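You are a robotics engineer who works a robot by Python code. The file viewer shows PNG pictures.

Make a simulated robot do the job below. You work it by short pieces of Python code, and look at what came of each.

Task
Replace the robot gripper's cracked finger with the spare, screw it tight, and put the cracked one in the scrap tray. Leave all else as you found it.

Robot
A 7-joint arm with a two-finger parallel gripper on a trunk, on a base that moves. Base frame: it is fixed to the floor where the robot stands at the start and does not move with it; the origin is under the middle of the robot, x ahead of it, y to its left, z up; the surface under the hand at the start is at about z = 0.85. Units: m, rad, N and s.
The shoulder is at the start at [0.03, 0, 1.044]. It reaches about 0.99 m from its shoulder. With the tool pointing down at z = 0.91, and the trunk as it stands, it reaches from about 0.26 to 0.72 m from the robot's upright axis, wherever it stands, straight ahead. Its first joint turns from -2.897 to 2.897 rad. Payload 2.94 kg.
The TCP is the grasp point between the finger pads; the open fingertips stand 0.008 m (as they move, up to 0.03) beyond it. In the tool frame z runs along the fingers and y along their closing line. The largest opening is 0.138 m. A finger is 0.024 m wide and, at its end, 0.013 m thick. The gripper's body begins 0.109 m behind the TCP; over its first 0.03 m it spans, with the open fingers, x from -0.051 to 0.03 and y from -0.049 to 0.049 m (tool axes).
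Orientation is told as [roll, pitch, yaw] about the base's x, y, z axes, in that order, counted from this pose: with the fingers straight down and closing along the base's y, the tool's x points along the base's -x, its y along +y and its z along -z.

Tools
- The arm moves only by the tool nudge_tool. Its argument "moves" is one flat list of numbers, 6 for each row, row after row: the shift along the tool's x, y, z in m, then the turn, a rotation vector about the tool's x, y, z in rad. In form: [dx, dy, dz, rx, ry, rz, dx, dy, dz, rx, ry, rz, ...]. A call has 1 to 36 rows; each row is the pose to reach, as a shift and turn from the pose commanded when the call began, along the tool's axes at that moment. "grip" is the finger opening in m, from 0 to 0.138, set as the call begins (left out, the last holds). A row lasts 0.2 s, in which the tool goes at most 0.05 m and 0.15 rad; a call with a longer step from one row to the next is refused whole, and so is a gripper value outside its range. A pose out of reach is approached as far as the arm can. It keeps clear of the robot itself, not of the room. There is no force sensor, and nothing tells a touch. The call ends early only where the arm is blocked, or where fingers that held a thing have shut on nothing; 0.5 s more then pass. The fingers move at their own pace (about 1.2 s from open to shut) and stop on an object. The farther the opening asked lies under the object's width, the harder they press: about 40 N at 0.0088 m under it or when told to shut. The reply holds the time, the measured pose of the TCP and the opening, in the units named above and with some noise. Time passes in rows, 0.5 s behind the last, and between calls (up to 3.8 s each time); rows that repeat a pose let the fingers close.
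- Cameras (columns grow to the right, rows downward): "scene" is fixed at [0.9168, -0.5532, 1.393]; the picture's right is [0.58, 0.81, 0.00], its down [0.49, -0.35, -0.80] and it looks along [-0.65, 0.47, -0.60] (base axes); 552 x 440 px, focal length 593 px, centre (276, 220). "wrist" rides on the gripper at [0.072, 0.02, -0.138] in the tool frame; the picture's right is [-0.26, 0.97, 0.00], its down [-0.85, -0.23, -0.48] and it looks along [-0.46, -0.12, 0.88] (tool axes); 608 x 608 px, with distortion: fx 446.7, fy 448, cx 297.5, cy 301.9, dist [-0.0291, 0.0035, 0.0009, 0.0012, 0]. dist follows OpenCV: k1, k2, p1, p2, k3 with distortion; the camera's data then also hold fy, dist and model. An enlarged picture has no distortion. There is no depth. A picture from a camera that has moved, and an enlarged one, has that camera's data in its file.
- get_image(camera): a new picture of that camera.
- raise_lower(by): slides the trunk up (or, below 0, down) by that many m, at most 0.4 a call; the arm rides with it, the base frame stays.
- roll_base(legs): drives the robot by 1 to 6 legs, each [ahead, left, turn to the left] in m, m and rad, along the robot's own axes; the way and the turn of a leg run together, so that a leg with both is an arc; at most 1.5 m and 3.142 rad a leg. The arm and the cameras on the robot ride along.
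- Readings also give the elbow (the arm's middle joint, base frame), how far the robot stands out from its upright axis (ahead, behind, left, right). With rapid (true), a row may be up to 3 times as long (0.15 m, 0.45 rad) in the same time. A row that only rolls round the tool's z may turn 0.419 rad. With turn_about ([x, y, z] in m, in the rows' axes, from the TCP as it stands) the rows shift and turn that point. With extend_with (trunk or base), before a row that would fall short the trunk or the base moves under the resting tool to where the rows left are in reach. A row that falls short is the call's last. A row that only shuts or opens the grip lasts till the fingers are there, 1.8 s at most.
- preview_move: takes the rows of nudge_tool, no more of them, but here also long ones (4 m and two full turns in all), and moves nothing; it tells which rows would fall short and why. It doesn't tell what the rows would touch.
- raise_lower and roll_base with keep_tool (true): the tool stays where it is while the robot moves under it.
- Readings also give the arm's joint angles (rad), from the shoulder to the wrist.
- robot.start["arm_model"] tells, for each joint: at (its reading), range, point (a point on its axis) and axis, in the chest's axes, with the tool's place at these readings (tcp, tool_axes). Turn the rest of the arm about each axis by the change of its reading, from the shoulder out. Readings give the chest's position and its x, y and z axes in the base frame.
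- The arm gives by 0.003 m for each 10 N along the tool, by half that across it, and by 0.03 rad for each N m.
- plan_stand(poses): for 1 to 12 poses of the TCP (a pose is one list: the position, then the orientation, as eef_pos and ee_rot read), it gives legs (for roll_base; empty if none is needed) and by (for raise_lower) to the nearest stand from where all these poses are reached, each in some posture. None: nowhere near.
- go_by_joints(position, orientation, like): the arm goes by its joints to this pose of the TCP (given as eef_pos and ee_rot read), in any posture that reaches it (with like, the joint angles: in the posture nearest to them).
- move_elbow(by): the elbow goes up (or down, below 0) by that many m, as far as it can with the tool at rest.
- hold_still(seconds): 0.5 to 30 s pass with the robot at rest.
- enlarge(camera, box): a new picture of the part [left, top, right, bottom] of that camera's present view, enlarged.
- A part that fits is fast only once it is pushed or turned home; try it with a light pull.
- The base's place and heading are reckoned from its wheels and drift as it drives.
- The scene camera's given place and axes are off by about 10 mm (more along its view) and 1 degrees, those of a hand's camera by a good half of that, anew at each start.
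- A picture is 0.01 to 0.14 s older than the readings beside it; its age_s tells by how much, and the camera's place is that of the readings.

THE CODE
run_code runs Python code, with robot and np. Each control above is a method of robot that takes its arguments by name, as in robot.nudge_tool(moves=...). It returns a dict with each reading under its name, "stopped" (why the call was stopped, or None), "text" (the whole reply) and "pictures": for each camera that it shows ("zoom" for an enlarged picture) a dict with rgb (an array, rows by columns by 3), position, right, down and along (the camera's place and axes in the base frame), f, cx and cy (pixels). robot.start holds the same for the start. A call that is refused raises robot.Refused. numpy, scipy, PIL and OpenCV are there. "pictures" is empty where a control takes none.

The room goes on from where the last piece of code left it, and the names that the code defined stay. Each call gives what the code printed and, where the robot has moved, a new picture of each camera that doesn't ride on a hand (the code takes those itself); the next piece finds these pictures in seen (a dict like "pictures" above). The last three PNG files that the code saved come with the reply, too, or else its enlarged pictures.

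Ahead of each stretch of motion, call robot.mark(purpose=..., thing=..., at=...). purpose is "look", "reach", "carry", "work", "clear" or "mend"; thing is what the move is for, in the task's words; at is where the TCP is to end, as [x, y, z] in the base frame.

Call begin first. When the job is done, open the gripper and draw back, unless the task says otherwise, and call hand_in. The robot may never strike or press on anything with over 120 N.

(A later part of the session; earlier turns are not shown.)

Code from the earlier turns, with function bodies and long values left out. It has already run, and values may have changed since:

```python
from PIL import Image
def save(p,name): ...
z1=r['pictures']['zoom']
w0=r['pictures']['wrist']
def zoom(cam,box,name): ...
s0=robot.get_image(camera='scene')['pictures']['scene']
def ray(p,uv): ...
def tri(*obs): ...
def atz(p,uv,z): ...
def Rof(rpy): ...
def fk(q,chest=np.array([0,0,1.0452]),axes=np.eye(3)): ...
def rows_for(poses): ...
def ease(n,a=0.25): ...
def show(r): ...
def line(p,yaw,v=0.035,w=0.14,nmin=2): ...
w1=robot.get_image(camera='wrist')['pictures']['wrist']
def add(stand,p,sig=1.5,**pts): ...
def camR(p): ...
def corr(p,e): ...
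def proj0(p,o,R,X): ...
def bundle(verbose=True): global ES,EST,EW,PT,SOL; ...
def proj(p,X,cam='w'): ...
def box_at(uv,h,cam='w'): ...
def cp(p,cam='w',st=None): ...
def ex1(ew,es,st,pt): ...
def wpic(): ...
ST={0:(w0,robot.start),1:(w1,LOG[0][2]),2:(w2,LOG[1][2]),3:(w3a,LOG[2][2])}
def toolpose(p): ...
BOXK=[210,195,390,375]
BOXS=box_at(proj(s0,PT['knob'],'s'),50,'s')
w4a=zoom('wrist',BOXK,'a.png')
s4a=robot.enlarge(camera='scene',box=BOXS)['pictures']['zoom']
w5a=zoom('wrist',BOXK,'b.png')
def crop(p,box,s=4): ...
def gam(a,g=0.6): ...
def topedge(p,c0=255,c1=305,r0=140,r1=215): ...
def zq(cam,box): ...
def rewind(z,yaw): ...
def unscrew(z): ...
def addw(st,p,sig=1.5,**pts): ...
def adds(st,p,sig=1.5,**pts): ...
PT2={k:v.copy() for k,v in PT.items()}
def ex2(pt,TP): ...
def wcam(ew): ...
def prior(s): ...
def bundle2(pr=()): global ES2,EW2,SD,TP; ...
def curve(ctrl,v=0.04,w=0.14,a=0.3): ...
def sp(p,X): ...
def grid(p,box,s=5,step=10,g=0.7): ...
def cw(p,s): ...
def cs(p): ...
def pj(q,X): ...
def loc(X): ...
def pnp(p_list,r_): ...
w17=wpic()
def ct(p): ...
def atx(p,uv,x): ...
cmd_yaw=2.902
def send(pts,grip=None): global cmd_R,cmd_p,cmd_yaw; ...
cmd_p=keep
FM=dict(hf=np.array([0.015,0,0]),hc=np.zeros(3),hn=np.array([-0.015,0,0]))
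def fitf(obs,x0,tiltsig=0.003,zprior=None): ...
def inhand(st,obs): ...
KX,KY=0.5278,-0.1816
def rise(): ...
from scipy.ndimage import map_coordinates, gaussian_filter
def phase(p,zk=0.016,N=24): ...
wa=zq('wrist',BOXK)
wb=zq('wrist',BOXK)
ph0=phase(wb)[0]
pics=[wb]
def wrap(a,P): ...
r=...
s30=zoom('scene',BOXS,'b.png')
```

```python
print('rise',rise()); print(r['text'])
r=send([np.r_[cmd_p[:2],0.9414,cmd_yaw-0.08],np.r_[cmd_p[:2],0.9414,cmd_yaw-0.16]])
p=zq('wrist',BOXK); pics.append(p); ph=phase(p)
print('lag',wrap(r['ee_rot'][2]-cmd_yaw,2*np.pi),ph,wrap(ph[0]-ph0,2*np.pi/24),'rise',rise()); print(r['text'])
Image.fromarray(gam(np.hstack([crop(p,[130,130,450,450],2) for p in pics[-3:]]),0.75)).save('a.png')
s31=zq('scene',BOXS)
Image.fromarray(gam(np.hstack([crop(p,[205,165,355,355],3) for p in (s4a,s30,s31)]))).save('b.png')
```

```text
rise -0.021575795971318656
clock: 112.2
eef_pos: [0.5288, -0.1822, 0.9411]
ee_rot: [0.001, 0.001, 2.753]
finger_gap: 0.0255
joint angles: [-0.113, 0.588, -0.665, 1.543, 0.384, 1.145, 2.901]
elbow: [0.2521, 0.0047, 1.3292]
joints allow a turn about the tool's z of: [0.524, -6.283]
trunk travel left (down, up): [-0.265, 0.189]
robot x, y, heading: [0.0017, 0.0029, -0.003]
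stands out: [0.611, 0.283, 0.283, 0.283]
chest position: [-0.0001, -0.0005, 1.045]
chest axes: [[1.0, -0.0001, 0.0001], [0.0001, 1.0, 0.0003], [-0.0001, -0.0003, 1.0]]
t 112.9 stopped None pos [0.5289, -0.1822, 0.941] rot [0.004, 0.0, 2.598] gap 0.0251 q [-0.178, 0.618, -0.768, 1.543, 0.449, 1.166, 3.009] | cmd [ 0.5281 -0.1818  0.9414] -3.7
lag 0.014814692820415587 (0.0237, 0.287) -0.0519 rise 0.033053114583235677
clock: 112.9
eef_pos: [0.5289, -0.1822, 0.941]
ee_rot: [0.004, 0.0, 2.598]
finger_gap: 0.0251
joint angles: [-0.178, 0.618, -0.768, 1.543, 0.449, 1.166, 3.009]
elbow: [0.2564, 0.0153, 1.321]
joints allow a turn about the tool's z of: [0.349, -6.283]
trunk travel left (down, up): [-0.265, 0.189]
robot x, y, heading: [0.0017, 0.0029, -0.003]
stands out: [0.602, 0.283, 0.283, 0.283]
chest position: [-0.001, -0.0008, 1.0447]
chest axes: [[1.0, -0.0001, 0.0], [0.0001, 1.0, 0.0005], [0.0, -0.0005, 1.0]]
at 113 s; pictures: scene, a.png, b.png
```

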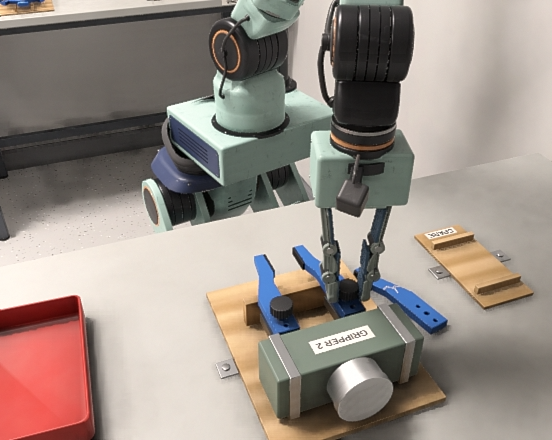

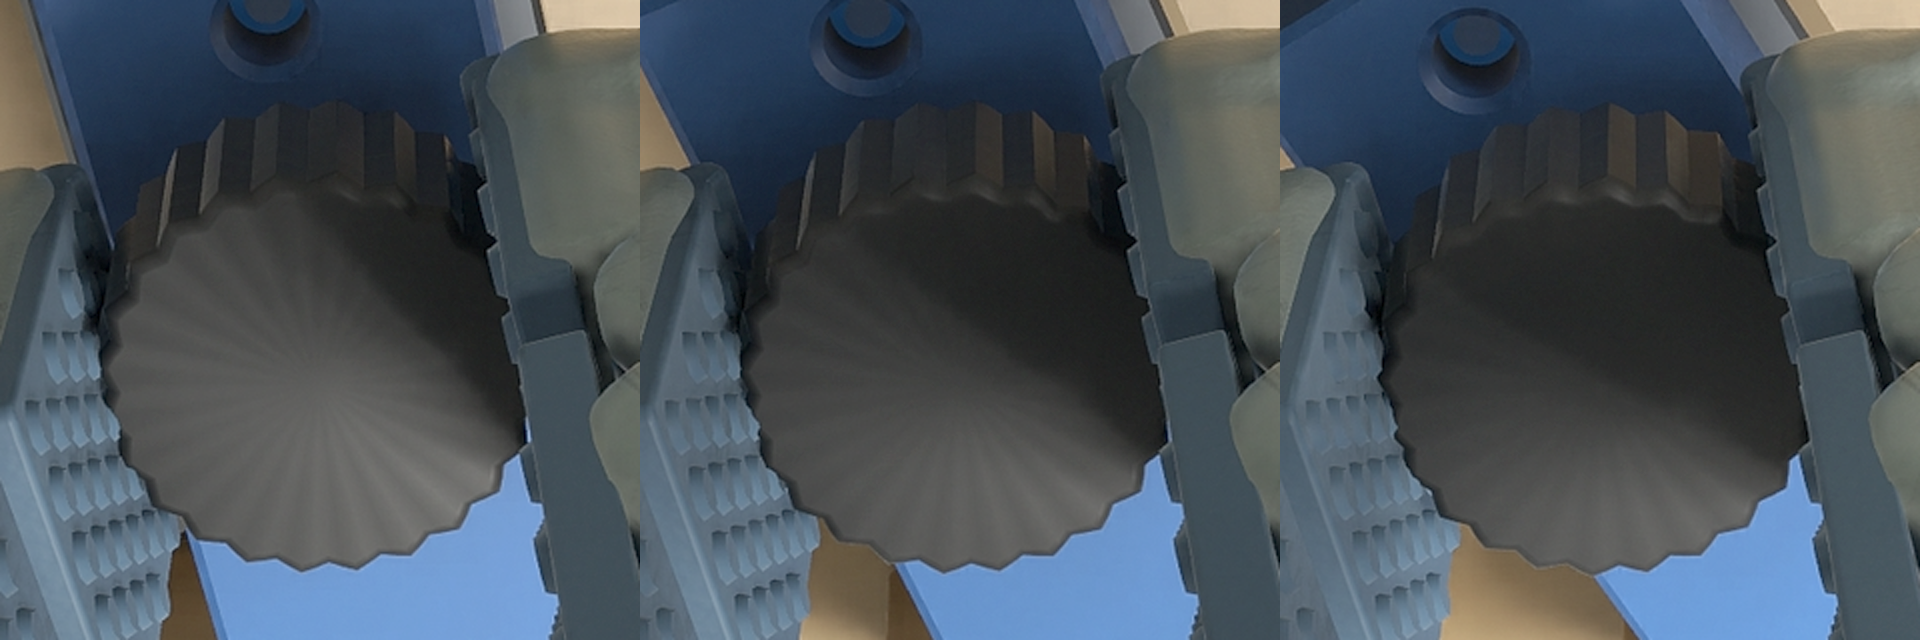

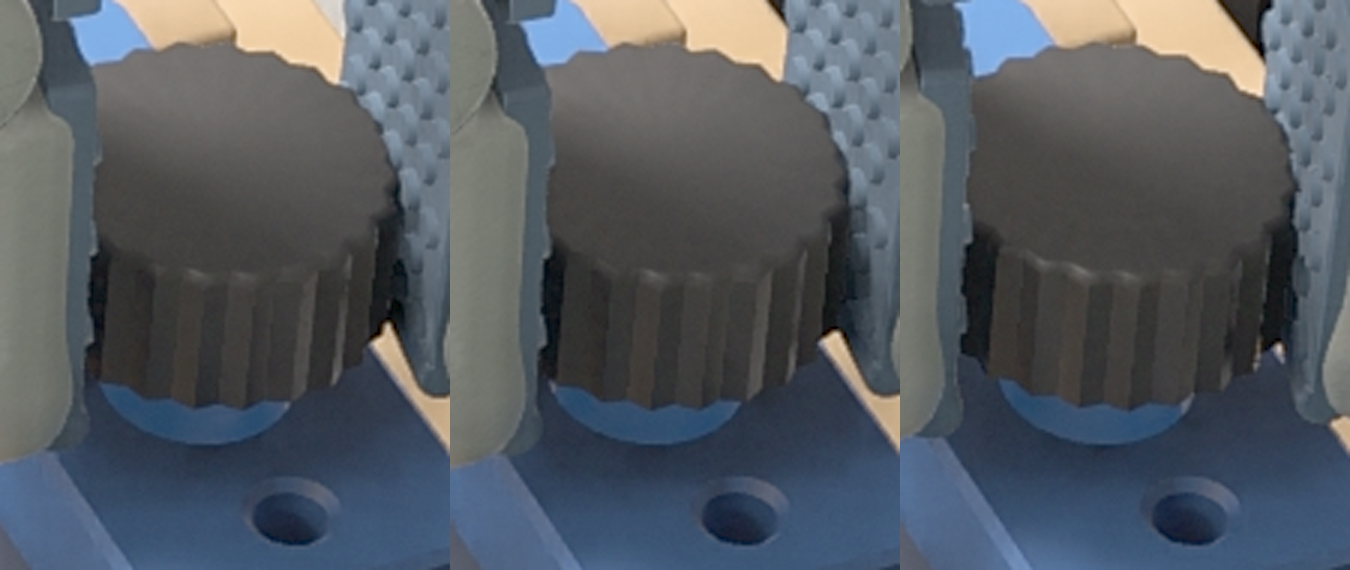

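```python
ph1=ph[0]
r=send([np.r_[cmd_p[:2],0.9413,cmd_yaw-d] for d in (0.07,0.14,0.2)])
p=zq('wrist',BOXK); pics.append(p); ph=phase(p)
print('lag',wrap(r['ee_rot'][2]-cmd_yaw,2*np.pi),ph,'slip',(ph1-ph[0])%(2*np.pi/24),'rise',rise()); print(r['text'])
Image.fromarray(gam(np.hstack([crop(p,[130,130,450,450],2) for p in pics[-2:]]),0.75)).save('a.png')
s32=zq('scene',BOXS)
Image.fromarray(gam(np.hstack([crop(p,[205,165,355,355],3) for p in (s30,s31,s32)]))).save('b.png')
```

```text
t 113.8 stopped None pos [0.5287, -0.1822, 0.9409] rot [-0.001, -0.001, 2.405] gap 0.0251 q [-0.374, 0.801, -1.157, 1.546, 0.754, 1.295, 2.993] | cmd [ 0.5281 -0.1818  0.9413] -3.9
lag 0.02181469282041526 (-0.0102, 0.295) slip 0.0339 rise -0.03042417746876593
clock: 113.8
eef_pos: [0.5287, -0.1822, 0.9409]
ee_rot: [-0.001, -0.001, 2.405]
finger_gap: 0.0251
joint angles: [-0.374, 0.801, -1.157, 1.546, 0.754, 1.295, 2.993]
elbow: [0.2908, 0.0676, 1.2831]
joints allow a turn about the tool's z of: [0.175, -6.283]
trunk travel left (down, up): [-0.265, 0.189]
robot x, y, heading: [0.0017, 0.0029, -0.003]
stands out: [0.588, 0.283, 0.283, 0.283]
chest position: [-0.0006, -0.0004, 1.0451]
chest axes: [[1.0, 0.0, -0.0005], [0.0, 1.0, 0.0], [0.0005, 0.0, 1.0]]
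at 114 s; pictures: scene, a.png, b.png
```

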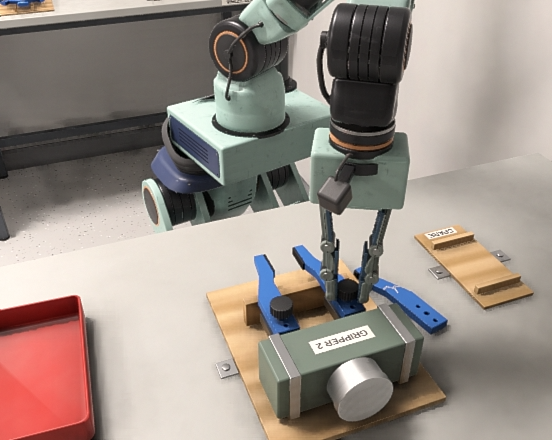

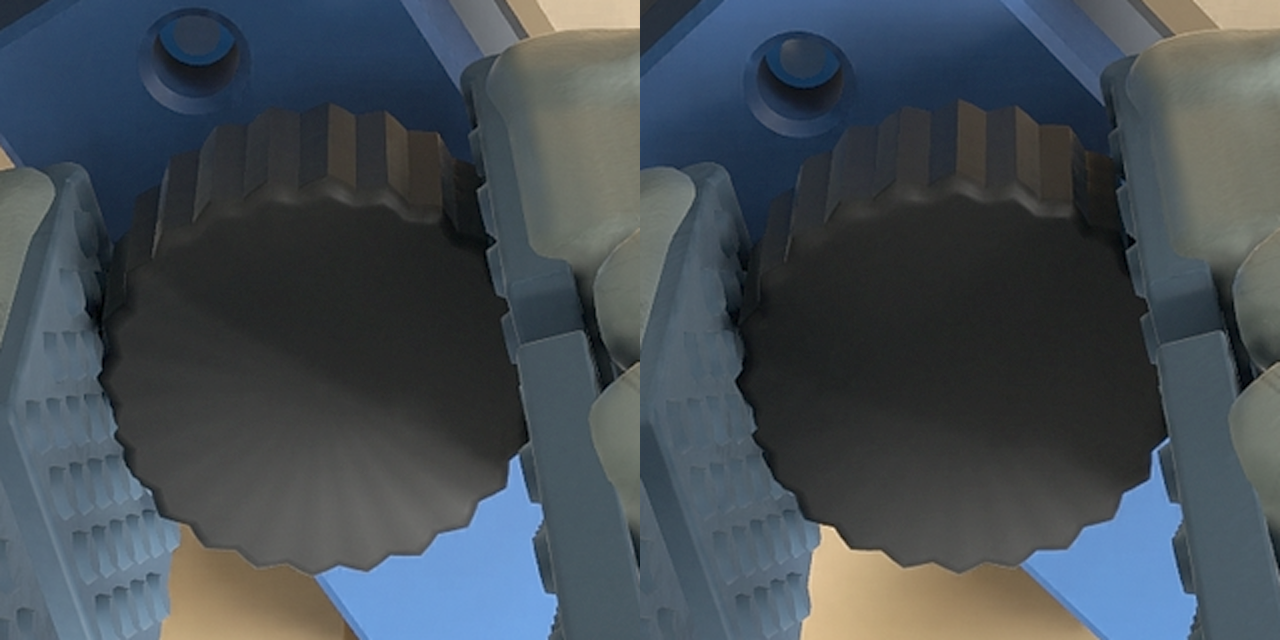

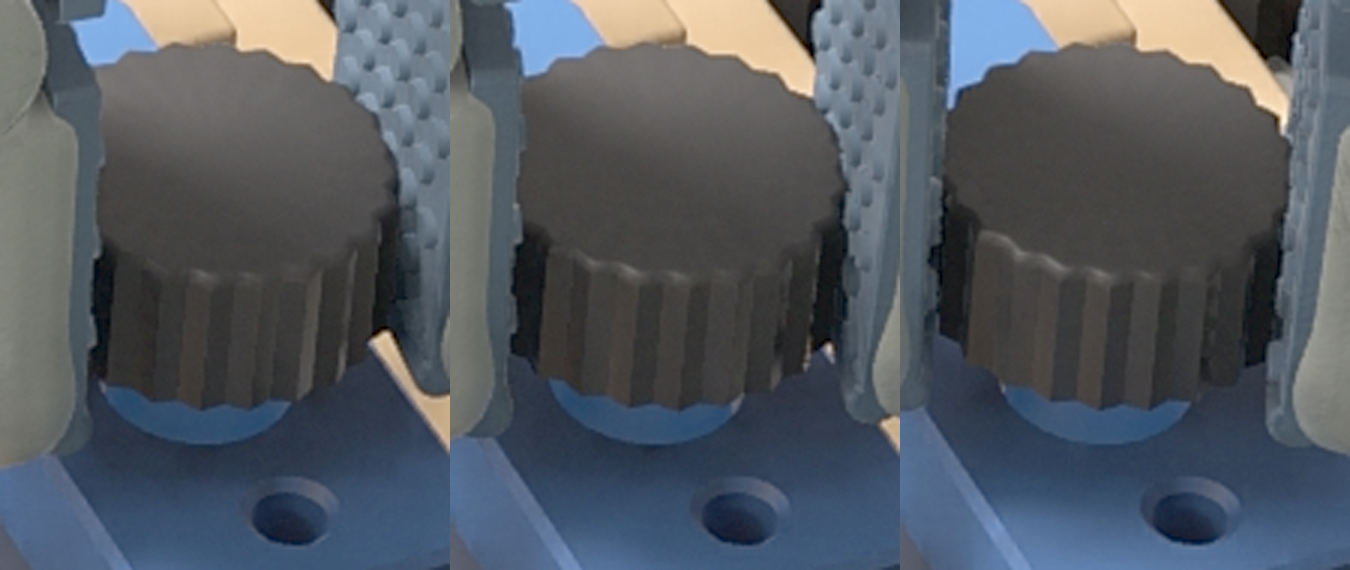

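```python
print('tray corner',tri((cw(w0,0),(68,287)),(cs(s0),(78,297))),tri((cw(w0,0),(92,463)),(cw(w1,1),(321,499))))
CK=np.array([0.5693,-0.0813,0.860]); yk=-0.03; Uk=np.array([np.cos(yk),np.sin(yk),0]); GC=CK+0.009*Uk+[0,0,0.0185]
robot.mark(purpose='clear',thing='thumb screw',at=[0.5281,-0.1818,0.97])
r=send([np.r_[cmd_p,cmd_yaw+0.012]],grip=0.042)
robot.mark(purpose='reach',thing='cracked finger',at=list(GC))
pts=curve([[0.5281,-0.1818,0.98,-3.85],[GC[0]-0.012,GC[1]-0.01,0.985,-3.3],[GC[0],GC[1],0.95,-np.pi+yk],[GC[0],GC[1],0.908,-np.pi+yk]],v=0.03)
print(np.array(pts))
r=send(pts)
w26=wpic(); save(w26,'a.png'); ST[26]=(w26,r)
BOXC=[200,190,420,410]; w26a=zoom('wrist',BOXC,'b.png')
s33=zoom('scene',[280,230,460,374],'c.png')
```

```text
tray corner (array([ 0.3096, -0.4333,  0.872 ]), [0.0066, 0.0066]) (array([ 0.4982, -0.4962,  0.8812]), [0.0002, 0.0002])
t 114.5 stopped None pos [0.5291, -0.1818, 0.9419] rot [-0.001, 0.0, 2.398] gap 0.0416 q [-0.374, 0.803, -1.157, 1.545, 0.756, 1.297, 3.004] | cmd [ 0.5281 -0.1818  0.9413] -3.888
[[ 0.5284 -0.1812  0.9499 -3.8758]
 [ 0.531  -0.1749  0.9661 -3.8219]
 [ 0.5385 -0.1571  0.9787 -3.7022]
 [ 0.5472 -0.1367  0.9825 -3.5752]
 [ 0.5561 -0.1162  0.9825 -3.4482]
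 [ 0.5654 -0.097   0.9783 -3.3211]
 [ 0.5744 -0.0848  0.9597 -3.2131]
 [ 0.5776 -0.0822  0.9342 -3.1794]
 [ 0.5782 -0.0816  0.9166 -3.1723]
 [ 0.5783 -0.0816  0.908  -3.1716]]
t 116.9 stopped None pos [0.5793, -0.0814, 0.9067] rot [0.001, -0.007, 3.114] gap 0.0416 q [-0.454, 0.824, -0.977, 1.471, 0.7, 1.23, 2.552] | cmd [ 0.5783 -0.0816  0.908 ] -3.1716
at 117 s; pictures: scene, a.png, b.png, c.png
```

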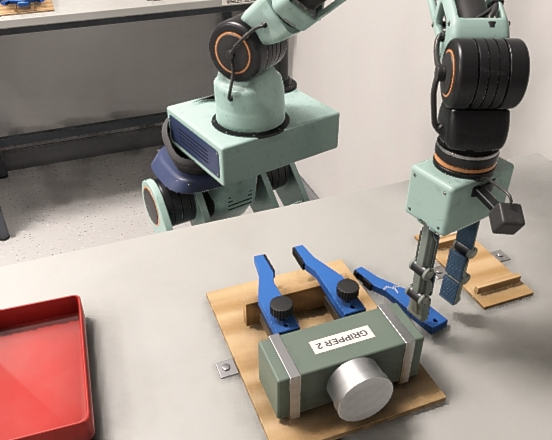

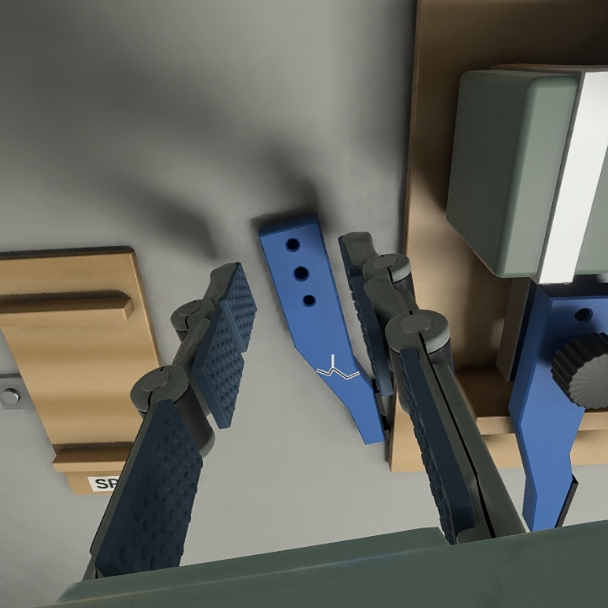

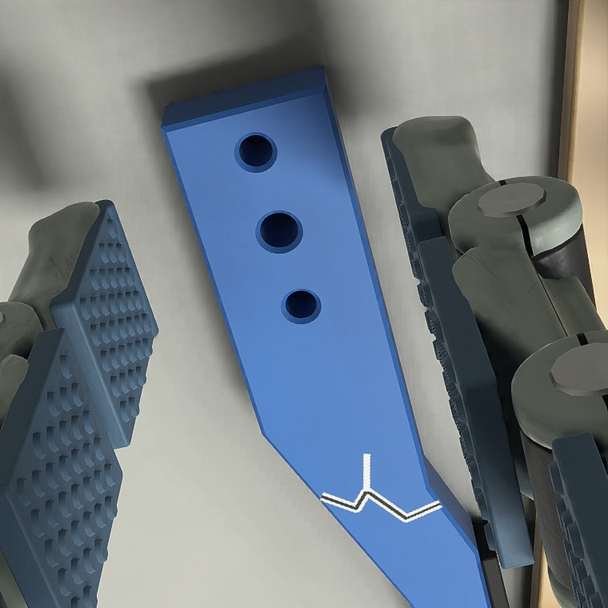

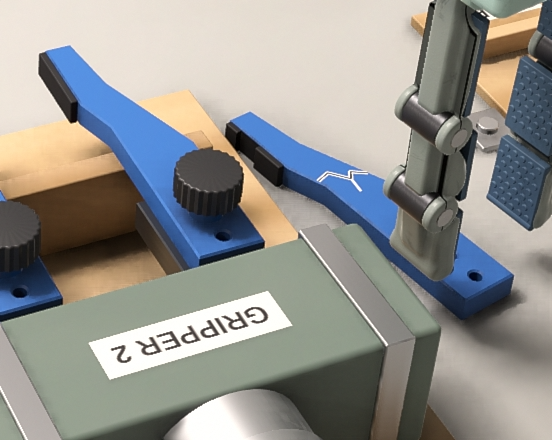

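```python
TP[26]=prior(26); FM['crk2']=loc(PT2['crk2']); FM['crk']=loc(PT2['crk'])
x,e=fitf([(cw(w26a,26),dict(hf=(256,153),hc=(279,232.5),hn=(301,306),c1=(161,129),c2=(328,84),bo=(262,434),crk=(368,492),crk2=(367,454))),(cs(s33),dict(hf=(475,275),crk2=(362,190),tipo=(248,111)))],np.r_[CK,0,0,yk])
print(x,e.round(1),TP[26][0])
print('bracket corners',[atz(cw(w17,17),uv,0.850) for uv in [(375,137),(387,196),(431,127)]])
for p,st,uvs in [(w0,0,[(0,280),(66,282),(73,292),(104,425),(95,462)]),(w1,1,[(190,434),(322,470),(322,500),(290,550),(230,559),(168,543),(180,460)])]:
    print([atz(cw(p,st),uv,0.878)[:2].round(3).tolist() for uv in uvs])
print([atz(cs(s0),uv,0.878)[:2].round(3).tolist() for uv in [(0,310),(78,296),(92,420)]])
Image.fromarray(grid(w1,[150,410,350,580],5,20,1)).save('a.png'); st_=zoom('scene',[0,280,200,440],'b.png')
Image.fromarray(grid(w0,[0,260,160,480],4,20,1)).save('c.png')
```

```text
[ 0.5706 -0.0813  0.86   -0.0006  0.0001 -0.021 ] [-0.2  0.   0.4 -0.9  0.9 -0.7  0.9  0.4  0.2 -1.  -1.9  2.7  1.8  2.9 -0.6  0.7  0.7  0.6  3.   3.1  1.3  3.2  3.9  2.4] [ 0.5791 -0.0813  0.907 ]
bracket corners [array([ 0.5632, -0.1076,  0.85  ]), array([ 0.5394, -0.1026,  0.85  ]), array([ 0.5563, -0.1283,  0.85  ])]
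[[0.289, -0.474], [0.305, -0.422], [0.315, -0.42], [0.456, -0.463], [0.501, -0.496]]
[[0.366, -0.426], [0.494, -0.458], [0.5, -0.501], [0.476, -0.588], [0.41, -0.614], [0.341, -0.593], [0.357, -0.461]]
[[0.279, -0.527], [0.309, -0.439], [0.499, -0.49]]
at 117 s; pictures: a.png, b.png, c.png
```

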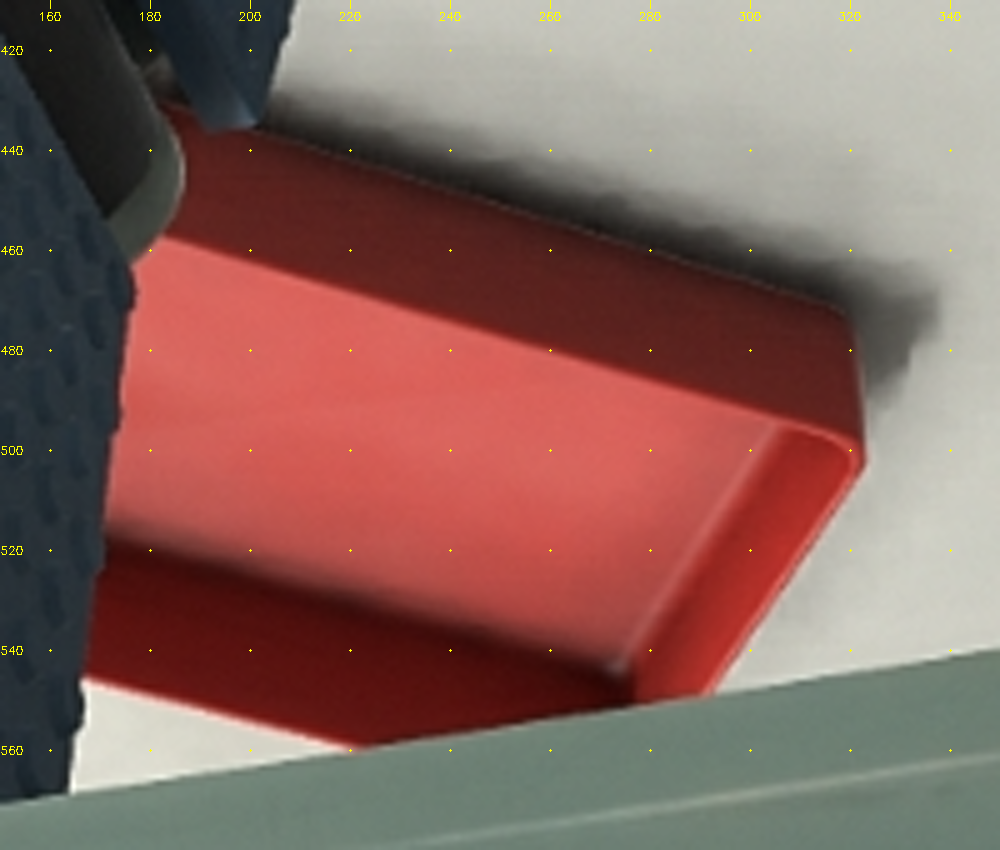

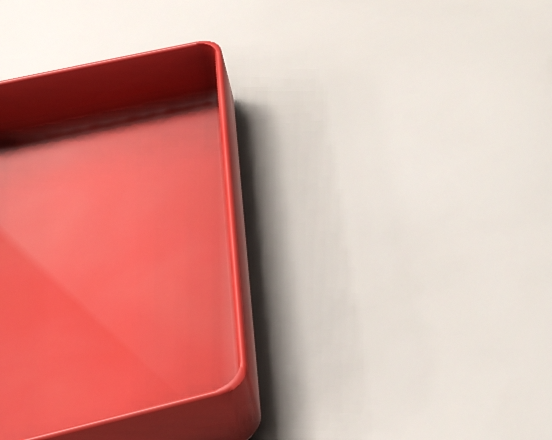

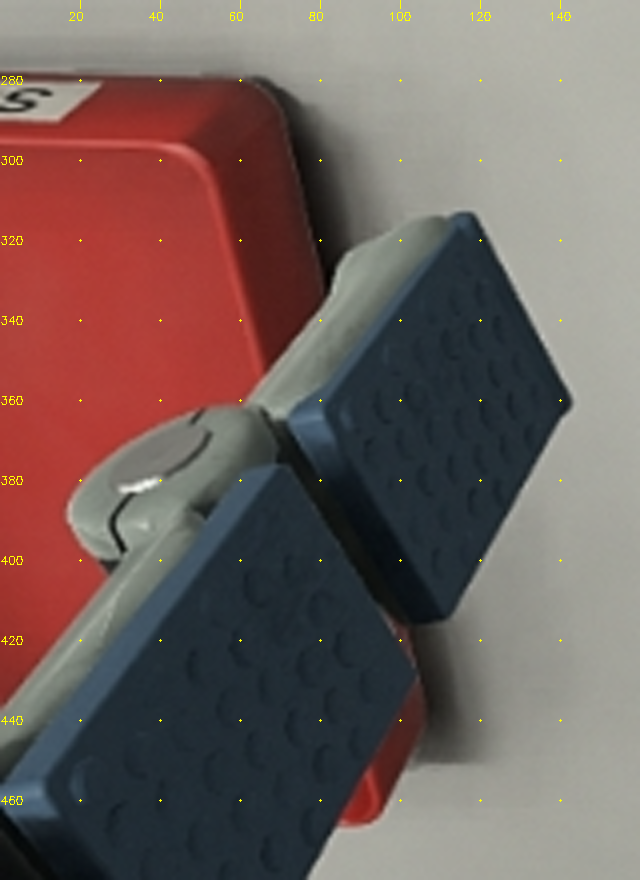

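```python
YK=-np.pi-0.024
robot.mark(purpose='reach',thing='cracked finger',at=[0.578,-0.0815,0.880])
r=send(line([0.5778,-0.0816,0.8805],YK,v=0.009))
w27a=zq('wrist',BOXC)
if not r['stopped']:
    r=send([np.r_[cmd_p,cmd_yaw]],grip=0.0); w28a=zq('wrist',BOXC); zgrip=r['eef_pos'][2]
    robot.mark(purpose='carry',thing='cracked finger',at=[0.441,-0.544,0.883])
    r=send(line(cmd_p+[0,0.002,0.02],YK,v=0.007))
    w29a=zq('wrist',BOXC); Image.fromarray(np.hstack([w28a['rgb'],w29a['rgb']])).save('a.png')
    s34=zoom('scene',[310,220,490,364],'b.png')
    print(robot.preview_move(moves=rows_for([([0.57,-0.085,0.99],Rof([0,0,YK])),([0.441,-0.544,0.99],Rof([0,0,-np.pi-0.28])),([0.441,-0.544,0.883],Rof([0,0,-np.pi-0.28]))]))['text'])
```

```text
t 118.2 stopped None pos [0.5761, -0.0806, 0.8807] rot [0.0, -0.01, 3.124] gap 0.0416 q [-0.447, 0.85, -0.951, 1.503, 0.721, 1.176, 2.527] | cmd [ 0.5778 -0.0816  0.8805] -3.1656
t 118.9 stopped None pos [0.5761, -0.0805, 0.8804] rot [0.0, -0.01, 3.124] gap 0.0279 q [-0.447, 0.85, -0.951, 1.503, 0.723, 1.176, 2.527] | cmd [ 0.5778 -0.0816  0.8805] -3.1656
t 120.2 stopped None pos [0.5768, -0.0803, 0.8992] rot [0.0, -0.008, 3.124] gap 0.0279 q [-0.454, 0.829, -0.965, 1.482, 0.702, 1.211, 2.546] | cmd [ 0.5778 -0.0796  0.9005] -3.1656
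would fall short: row 2 (row 2: the arm is stretched; short by 0.005 m and 0.0 rad; another posture of the arm reaches the last pose; with extend_with the robot looks for a place from which the rows are in reach)
at 120 s; pictures: scene, a.png, b.png
```

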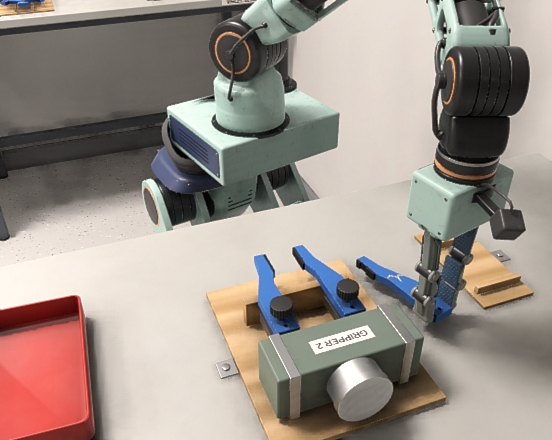

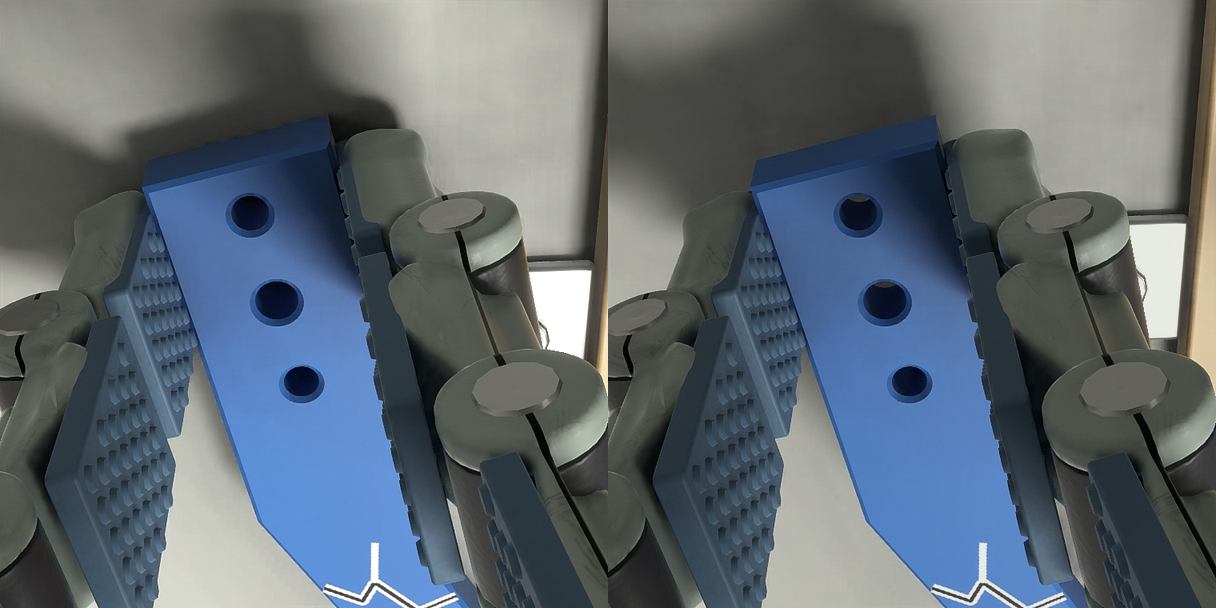

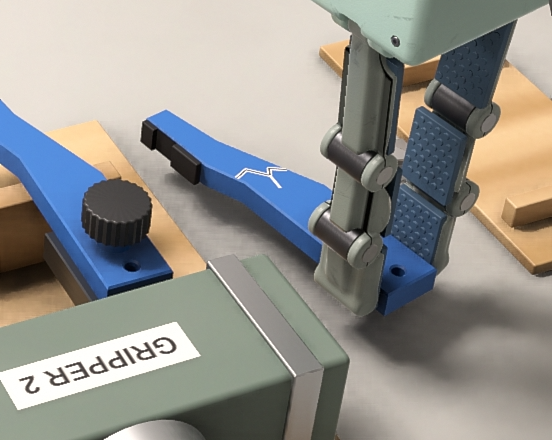

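```python
YT=-np.pi-0.28; TX,TY=0.436,-0.527
pts=curve([[0.576,-0.078,0.975,YK],[0.545,-0.15,0.982,YK-0.04],[0.46,-0.42,0.978,YT+0.04],[TX,TY,0.955,YT],[TX,TY,0.925,YT]],v=0.026,a=0.25)
pv=robot.preview_move(moves=rows_for([(p[:3],Rof([0,0,p[3]])) for p in pts]+[([TX,TY,0.883],Rof([0,0,YT]))]))['text']; print(len(pts),pv); print(np.array(pts)[::2])
if pv.startswith('every row'):
    robot.mark(purpose='carry',thing='cracked finger',at=[TX,TY,0.883])
    r=send(pts)
    w30=wpic(); save(w30,'a.png'); ST[30]=(w30,r); TP[30]=prior(30)
    s35=zoom('scene',[0,260,225,440],'b.png')
```

```text
26 every row is in reach
[[ 0.5776 -0.0795  0.9064 -3.1656]
 [ 0.5763 -0.0807  0.9299 -3.1666]
 [ 0.57   -0.0927  0.9664 -3.1736]
 [ 0.5518 -0.1362  0.9798 -3.1986]
 [ 0.5349 -0.1848  0.9807 -3.2289]
 [ 0.5188 -0.2336  0.9806 -3.2603]
 [ 0.5032 -0.2827  0.98   -3.2921]
 [ 0.4879 -0.3318  0.9789 -3.3236]
 [ 0.4731 -0.381   0.9768 -3.3537]
 [ 0.459  -0.4303  0.973  -3.3815]
 [ 0.4468 -0.4791  0.9652 -3.4037]
 [ 0.4389 -0.5141  0.95   -3.4168]
 [ 0.4361 -0.5265  0.9308 -3.4214]]
t 125.8 stopped None pos [0.4378, -0.5267, 0.925] rot [-0.002, 0.001, 2.869] gap 0.0279 q [0.616, 1.089, -0.89, 0.766, 0.764, 1.518, 2.231] | cmd [ 0.436 -0.527  0.925] -3.4216
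at 126 s; pictures: scene, a.png, b.png
```

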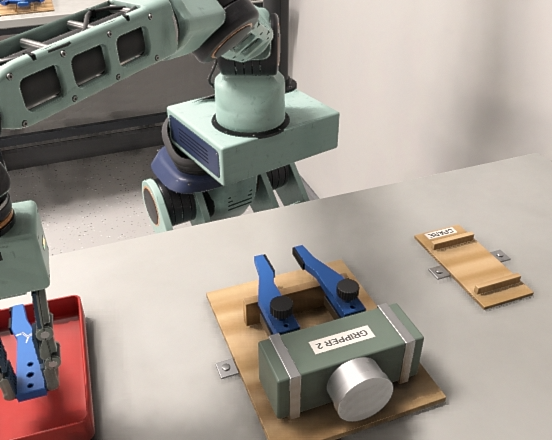

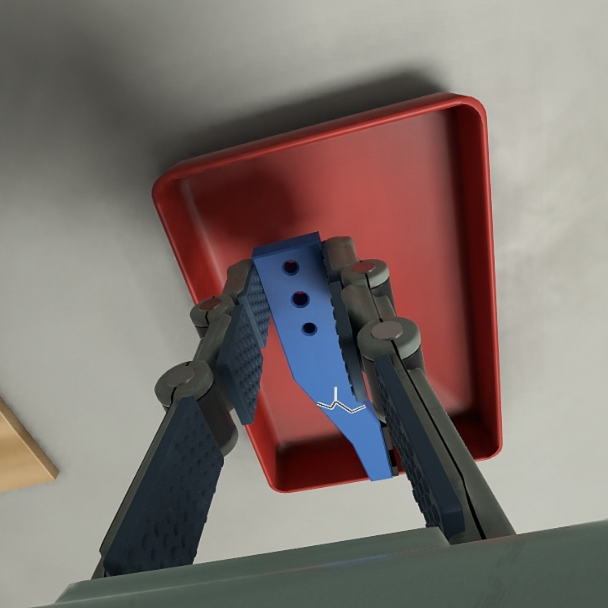

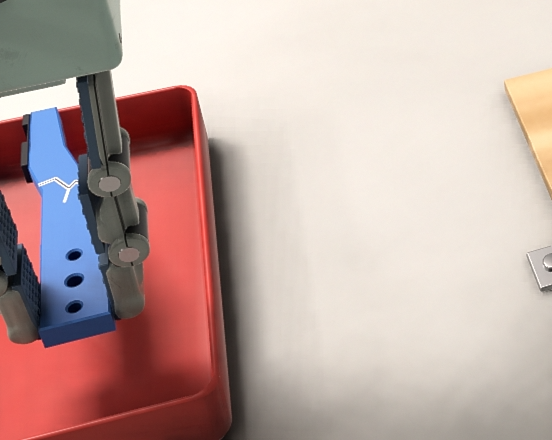

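```python
c1,e1=tri((cw(w30,30),(274,489)),(cs(s35),(191,88))); c2,e2=tri((cw(w30,30),(155,186)),(cs(s35),(216,391))); print(c1,e1,c2,e2)
tp,e=tri((cw(w30,30),(371,480)),(cs(s35),(55,108))); print('tip',tp,e)
zr=(c1[2]+c2[2])/2; a=atz(cw(w30,30),(300,489),zr); b=atz(cw(w30,30),(485,459),zr); n=np.cross([0,0,1],b-a); n/=np.linalg.norm(n); print('tip to rim',(tp-a)@n)
print('floor corner',tri((cw(w30,30),(447,114)),(cw(w1,1),(274,543))),tri((cw(w30,30),(190,187)),(cs(s35),(212,425))))
```

```text
[ 0.3175 -0.44    0.8852] [0.0, 0.0] [ 0.4976 -0.4926  0.8798] [0.0005, 0.0005]
tip [ 0.3213 -0.5036  0.9079] [0.0001, 0.0001]
tip to rim 0.0289837705256455
floor corner (array([ 0.4574, -0.6145,  0.8549]), [0.002, 0.002]) (array([ 0.4872, -0.4957,  0.8487]), [0.0014, 0.0014])
at 126 s; pictures: none, as the robot has not moved
```

```python
pts=line([TX,TY,0.887],YT,v=0.012)+[np.r_[TX,TY,z,YT] for z in (0.8845,0.8828)]
r=send(pts)
if not r['stopped'] and r['eef_pos'][2]<0.888:
    robot.mark(purpose='clear',thing='cracked finger',at=[0.37,-0.42,1.04])
    r=send([np.r_[cmd_p,cmd_yaw]],grip=0.046)
    r=send(curve([[TX,TY,0.975,YT],[0.37,-0.42,1.04,YT]],v=0.04))
w31=wpic(); save(w31,'a.png')
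s36=zoom('scene',[230,220,390,350],'b.png'); print('rise',rise())
Image.fromarray(np.hstack([z1['rgb'],s36['rgb']])).save('b.png')
s37=zoom('scene',[0,260,225,440],'c.png')
```

```text
t 127.3 stopped None pos [0.437, -0.5275, 0.884] rot [-0.001, -0.009, 2.866] gap 0.0279 q [0.583, 1.138, -0.92, 0.829, 0.808, 1.454, 2.199] | cmd [ 0.436  -0.527   0.8828] -3.4216
t 128.1 stopped None pos [0.4381, -0.5265, 0.8839] rot [0.002, 0.001, 2.87] gap 0.0457 q [0.578, 1.131, -0.92, 0.85, 0.812, 1.436, 2.19] | cmd [ 0.436  -0.527   0.8828] -3.4216
t 130.0 stopped None pos [0.3703, -0.4206, 1.0402] rot [0.003, 0.001, 2.869] gap 0.0457 q [0.237, 0.688, -1.112, 1.321, 0.607, 1.487, 2.119] | cmd [ 0.37 -0.42  1.04] -3.4216
rise -0.007210447867264638
at 130 s; pictures: scene, a.png, b.png, c.png
```

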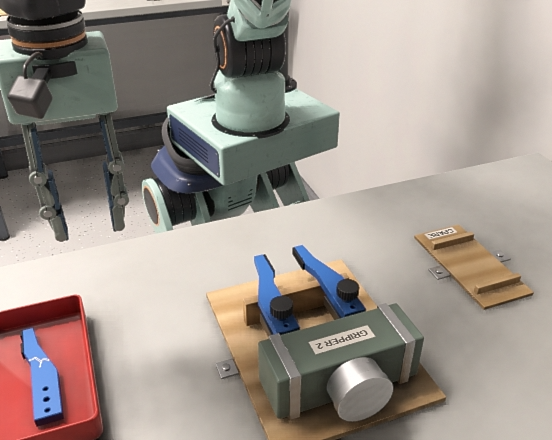

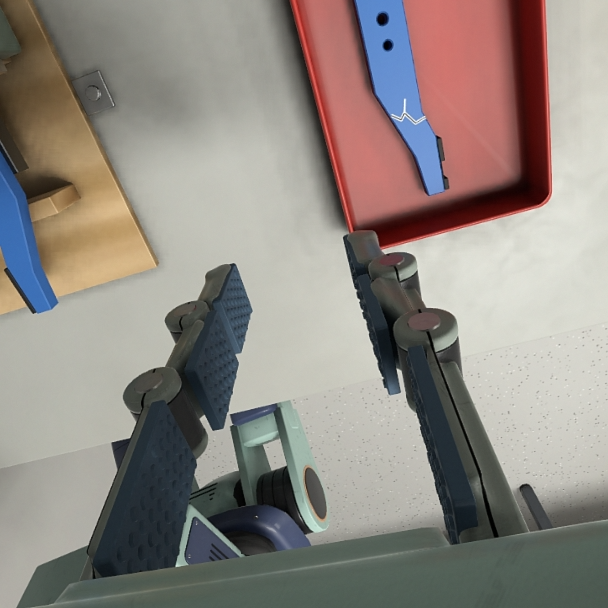

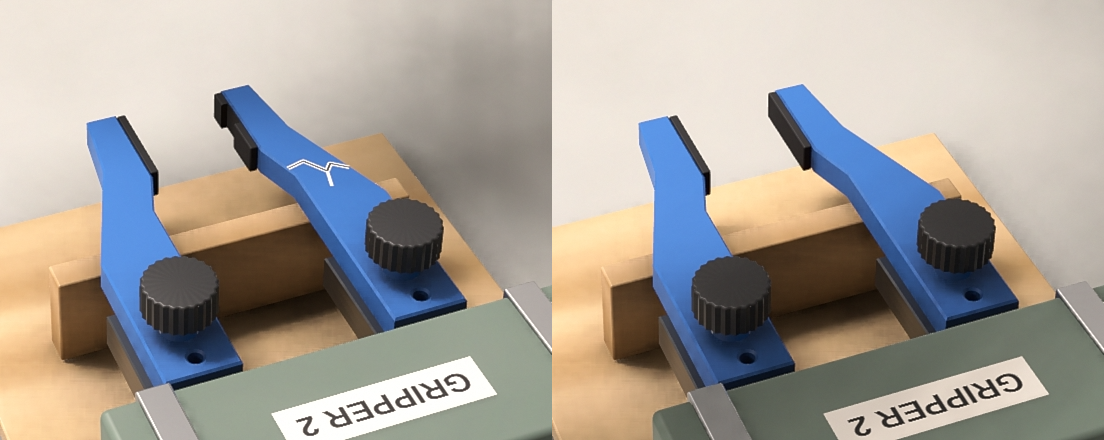

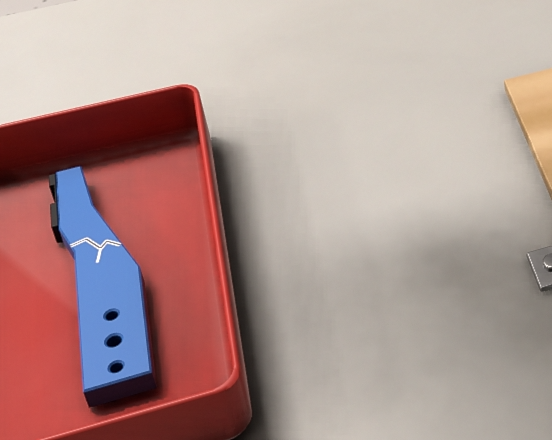

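```python
A0,B0=atz(cs(s35),(191,88),0.882),atz(cs(s35),(214,391),0.882); A1,B1=atz(cs(s37),(195,87),0.882),atz(cs(s37),(236,381),0.882)
print(A1-A0,B1-B0,np.degrees(np.arctan2(*(B1-A1)[1::-1])-np.arctan2(*(B0-A0)[1::-1])))
sE=robot.get_image(camera='scene')['pictures']['scene']; Image.fromarray(np.hstack([s0['rgb'],sE['rgb']])).save('a.png')
```

```text
[0.0004 0.002  0.    ] [0.0004 0.0092 0.    ] 2.0787855246380857
at 130 s; pictures: a.png
```

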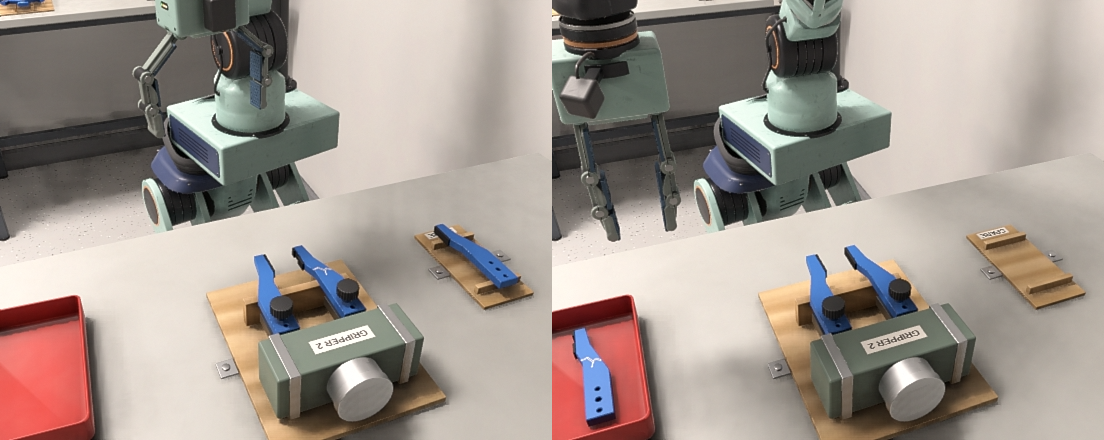

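Request:
hand_in()

```text
Handed in.
```

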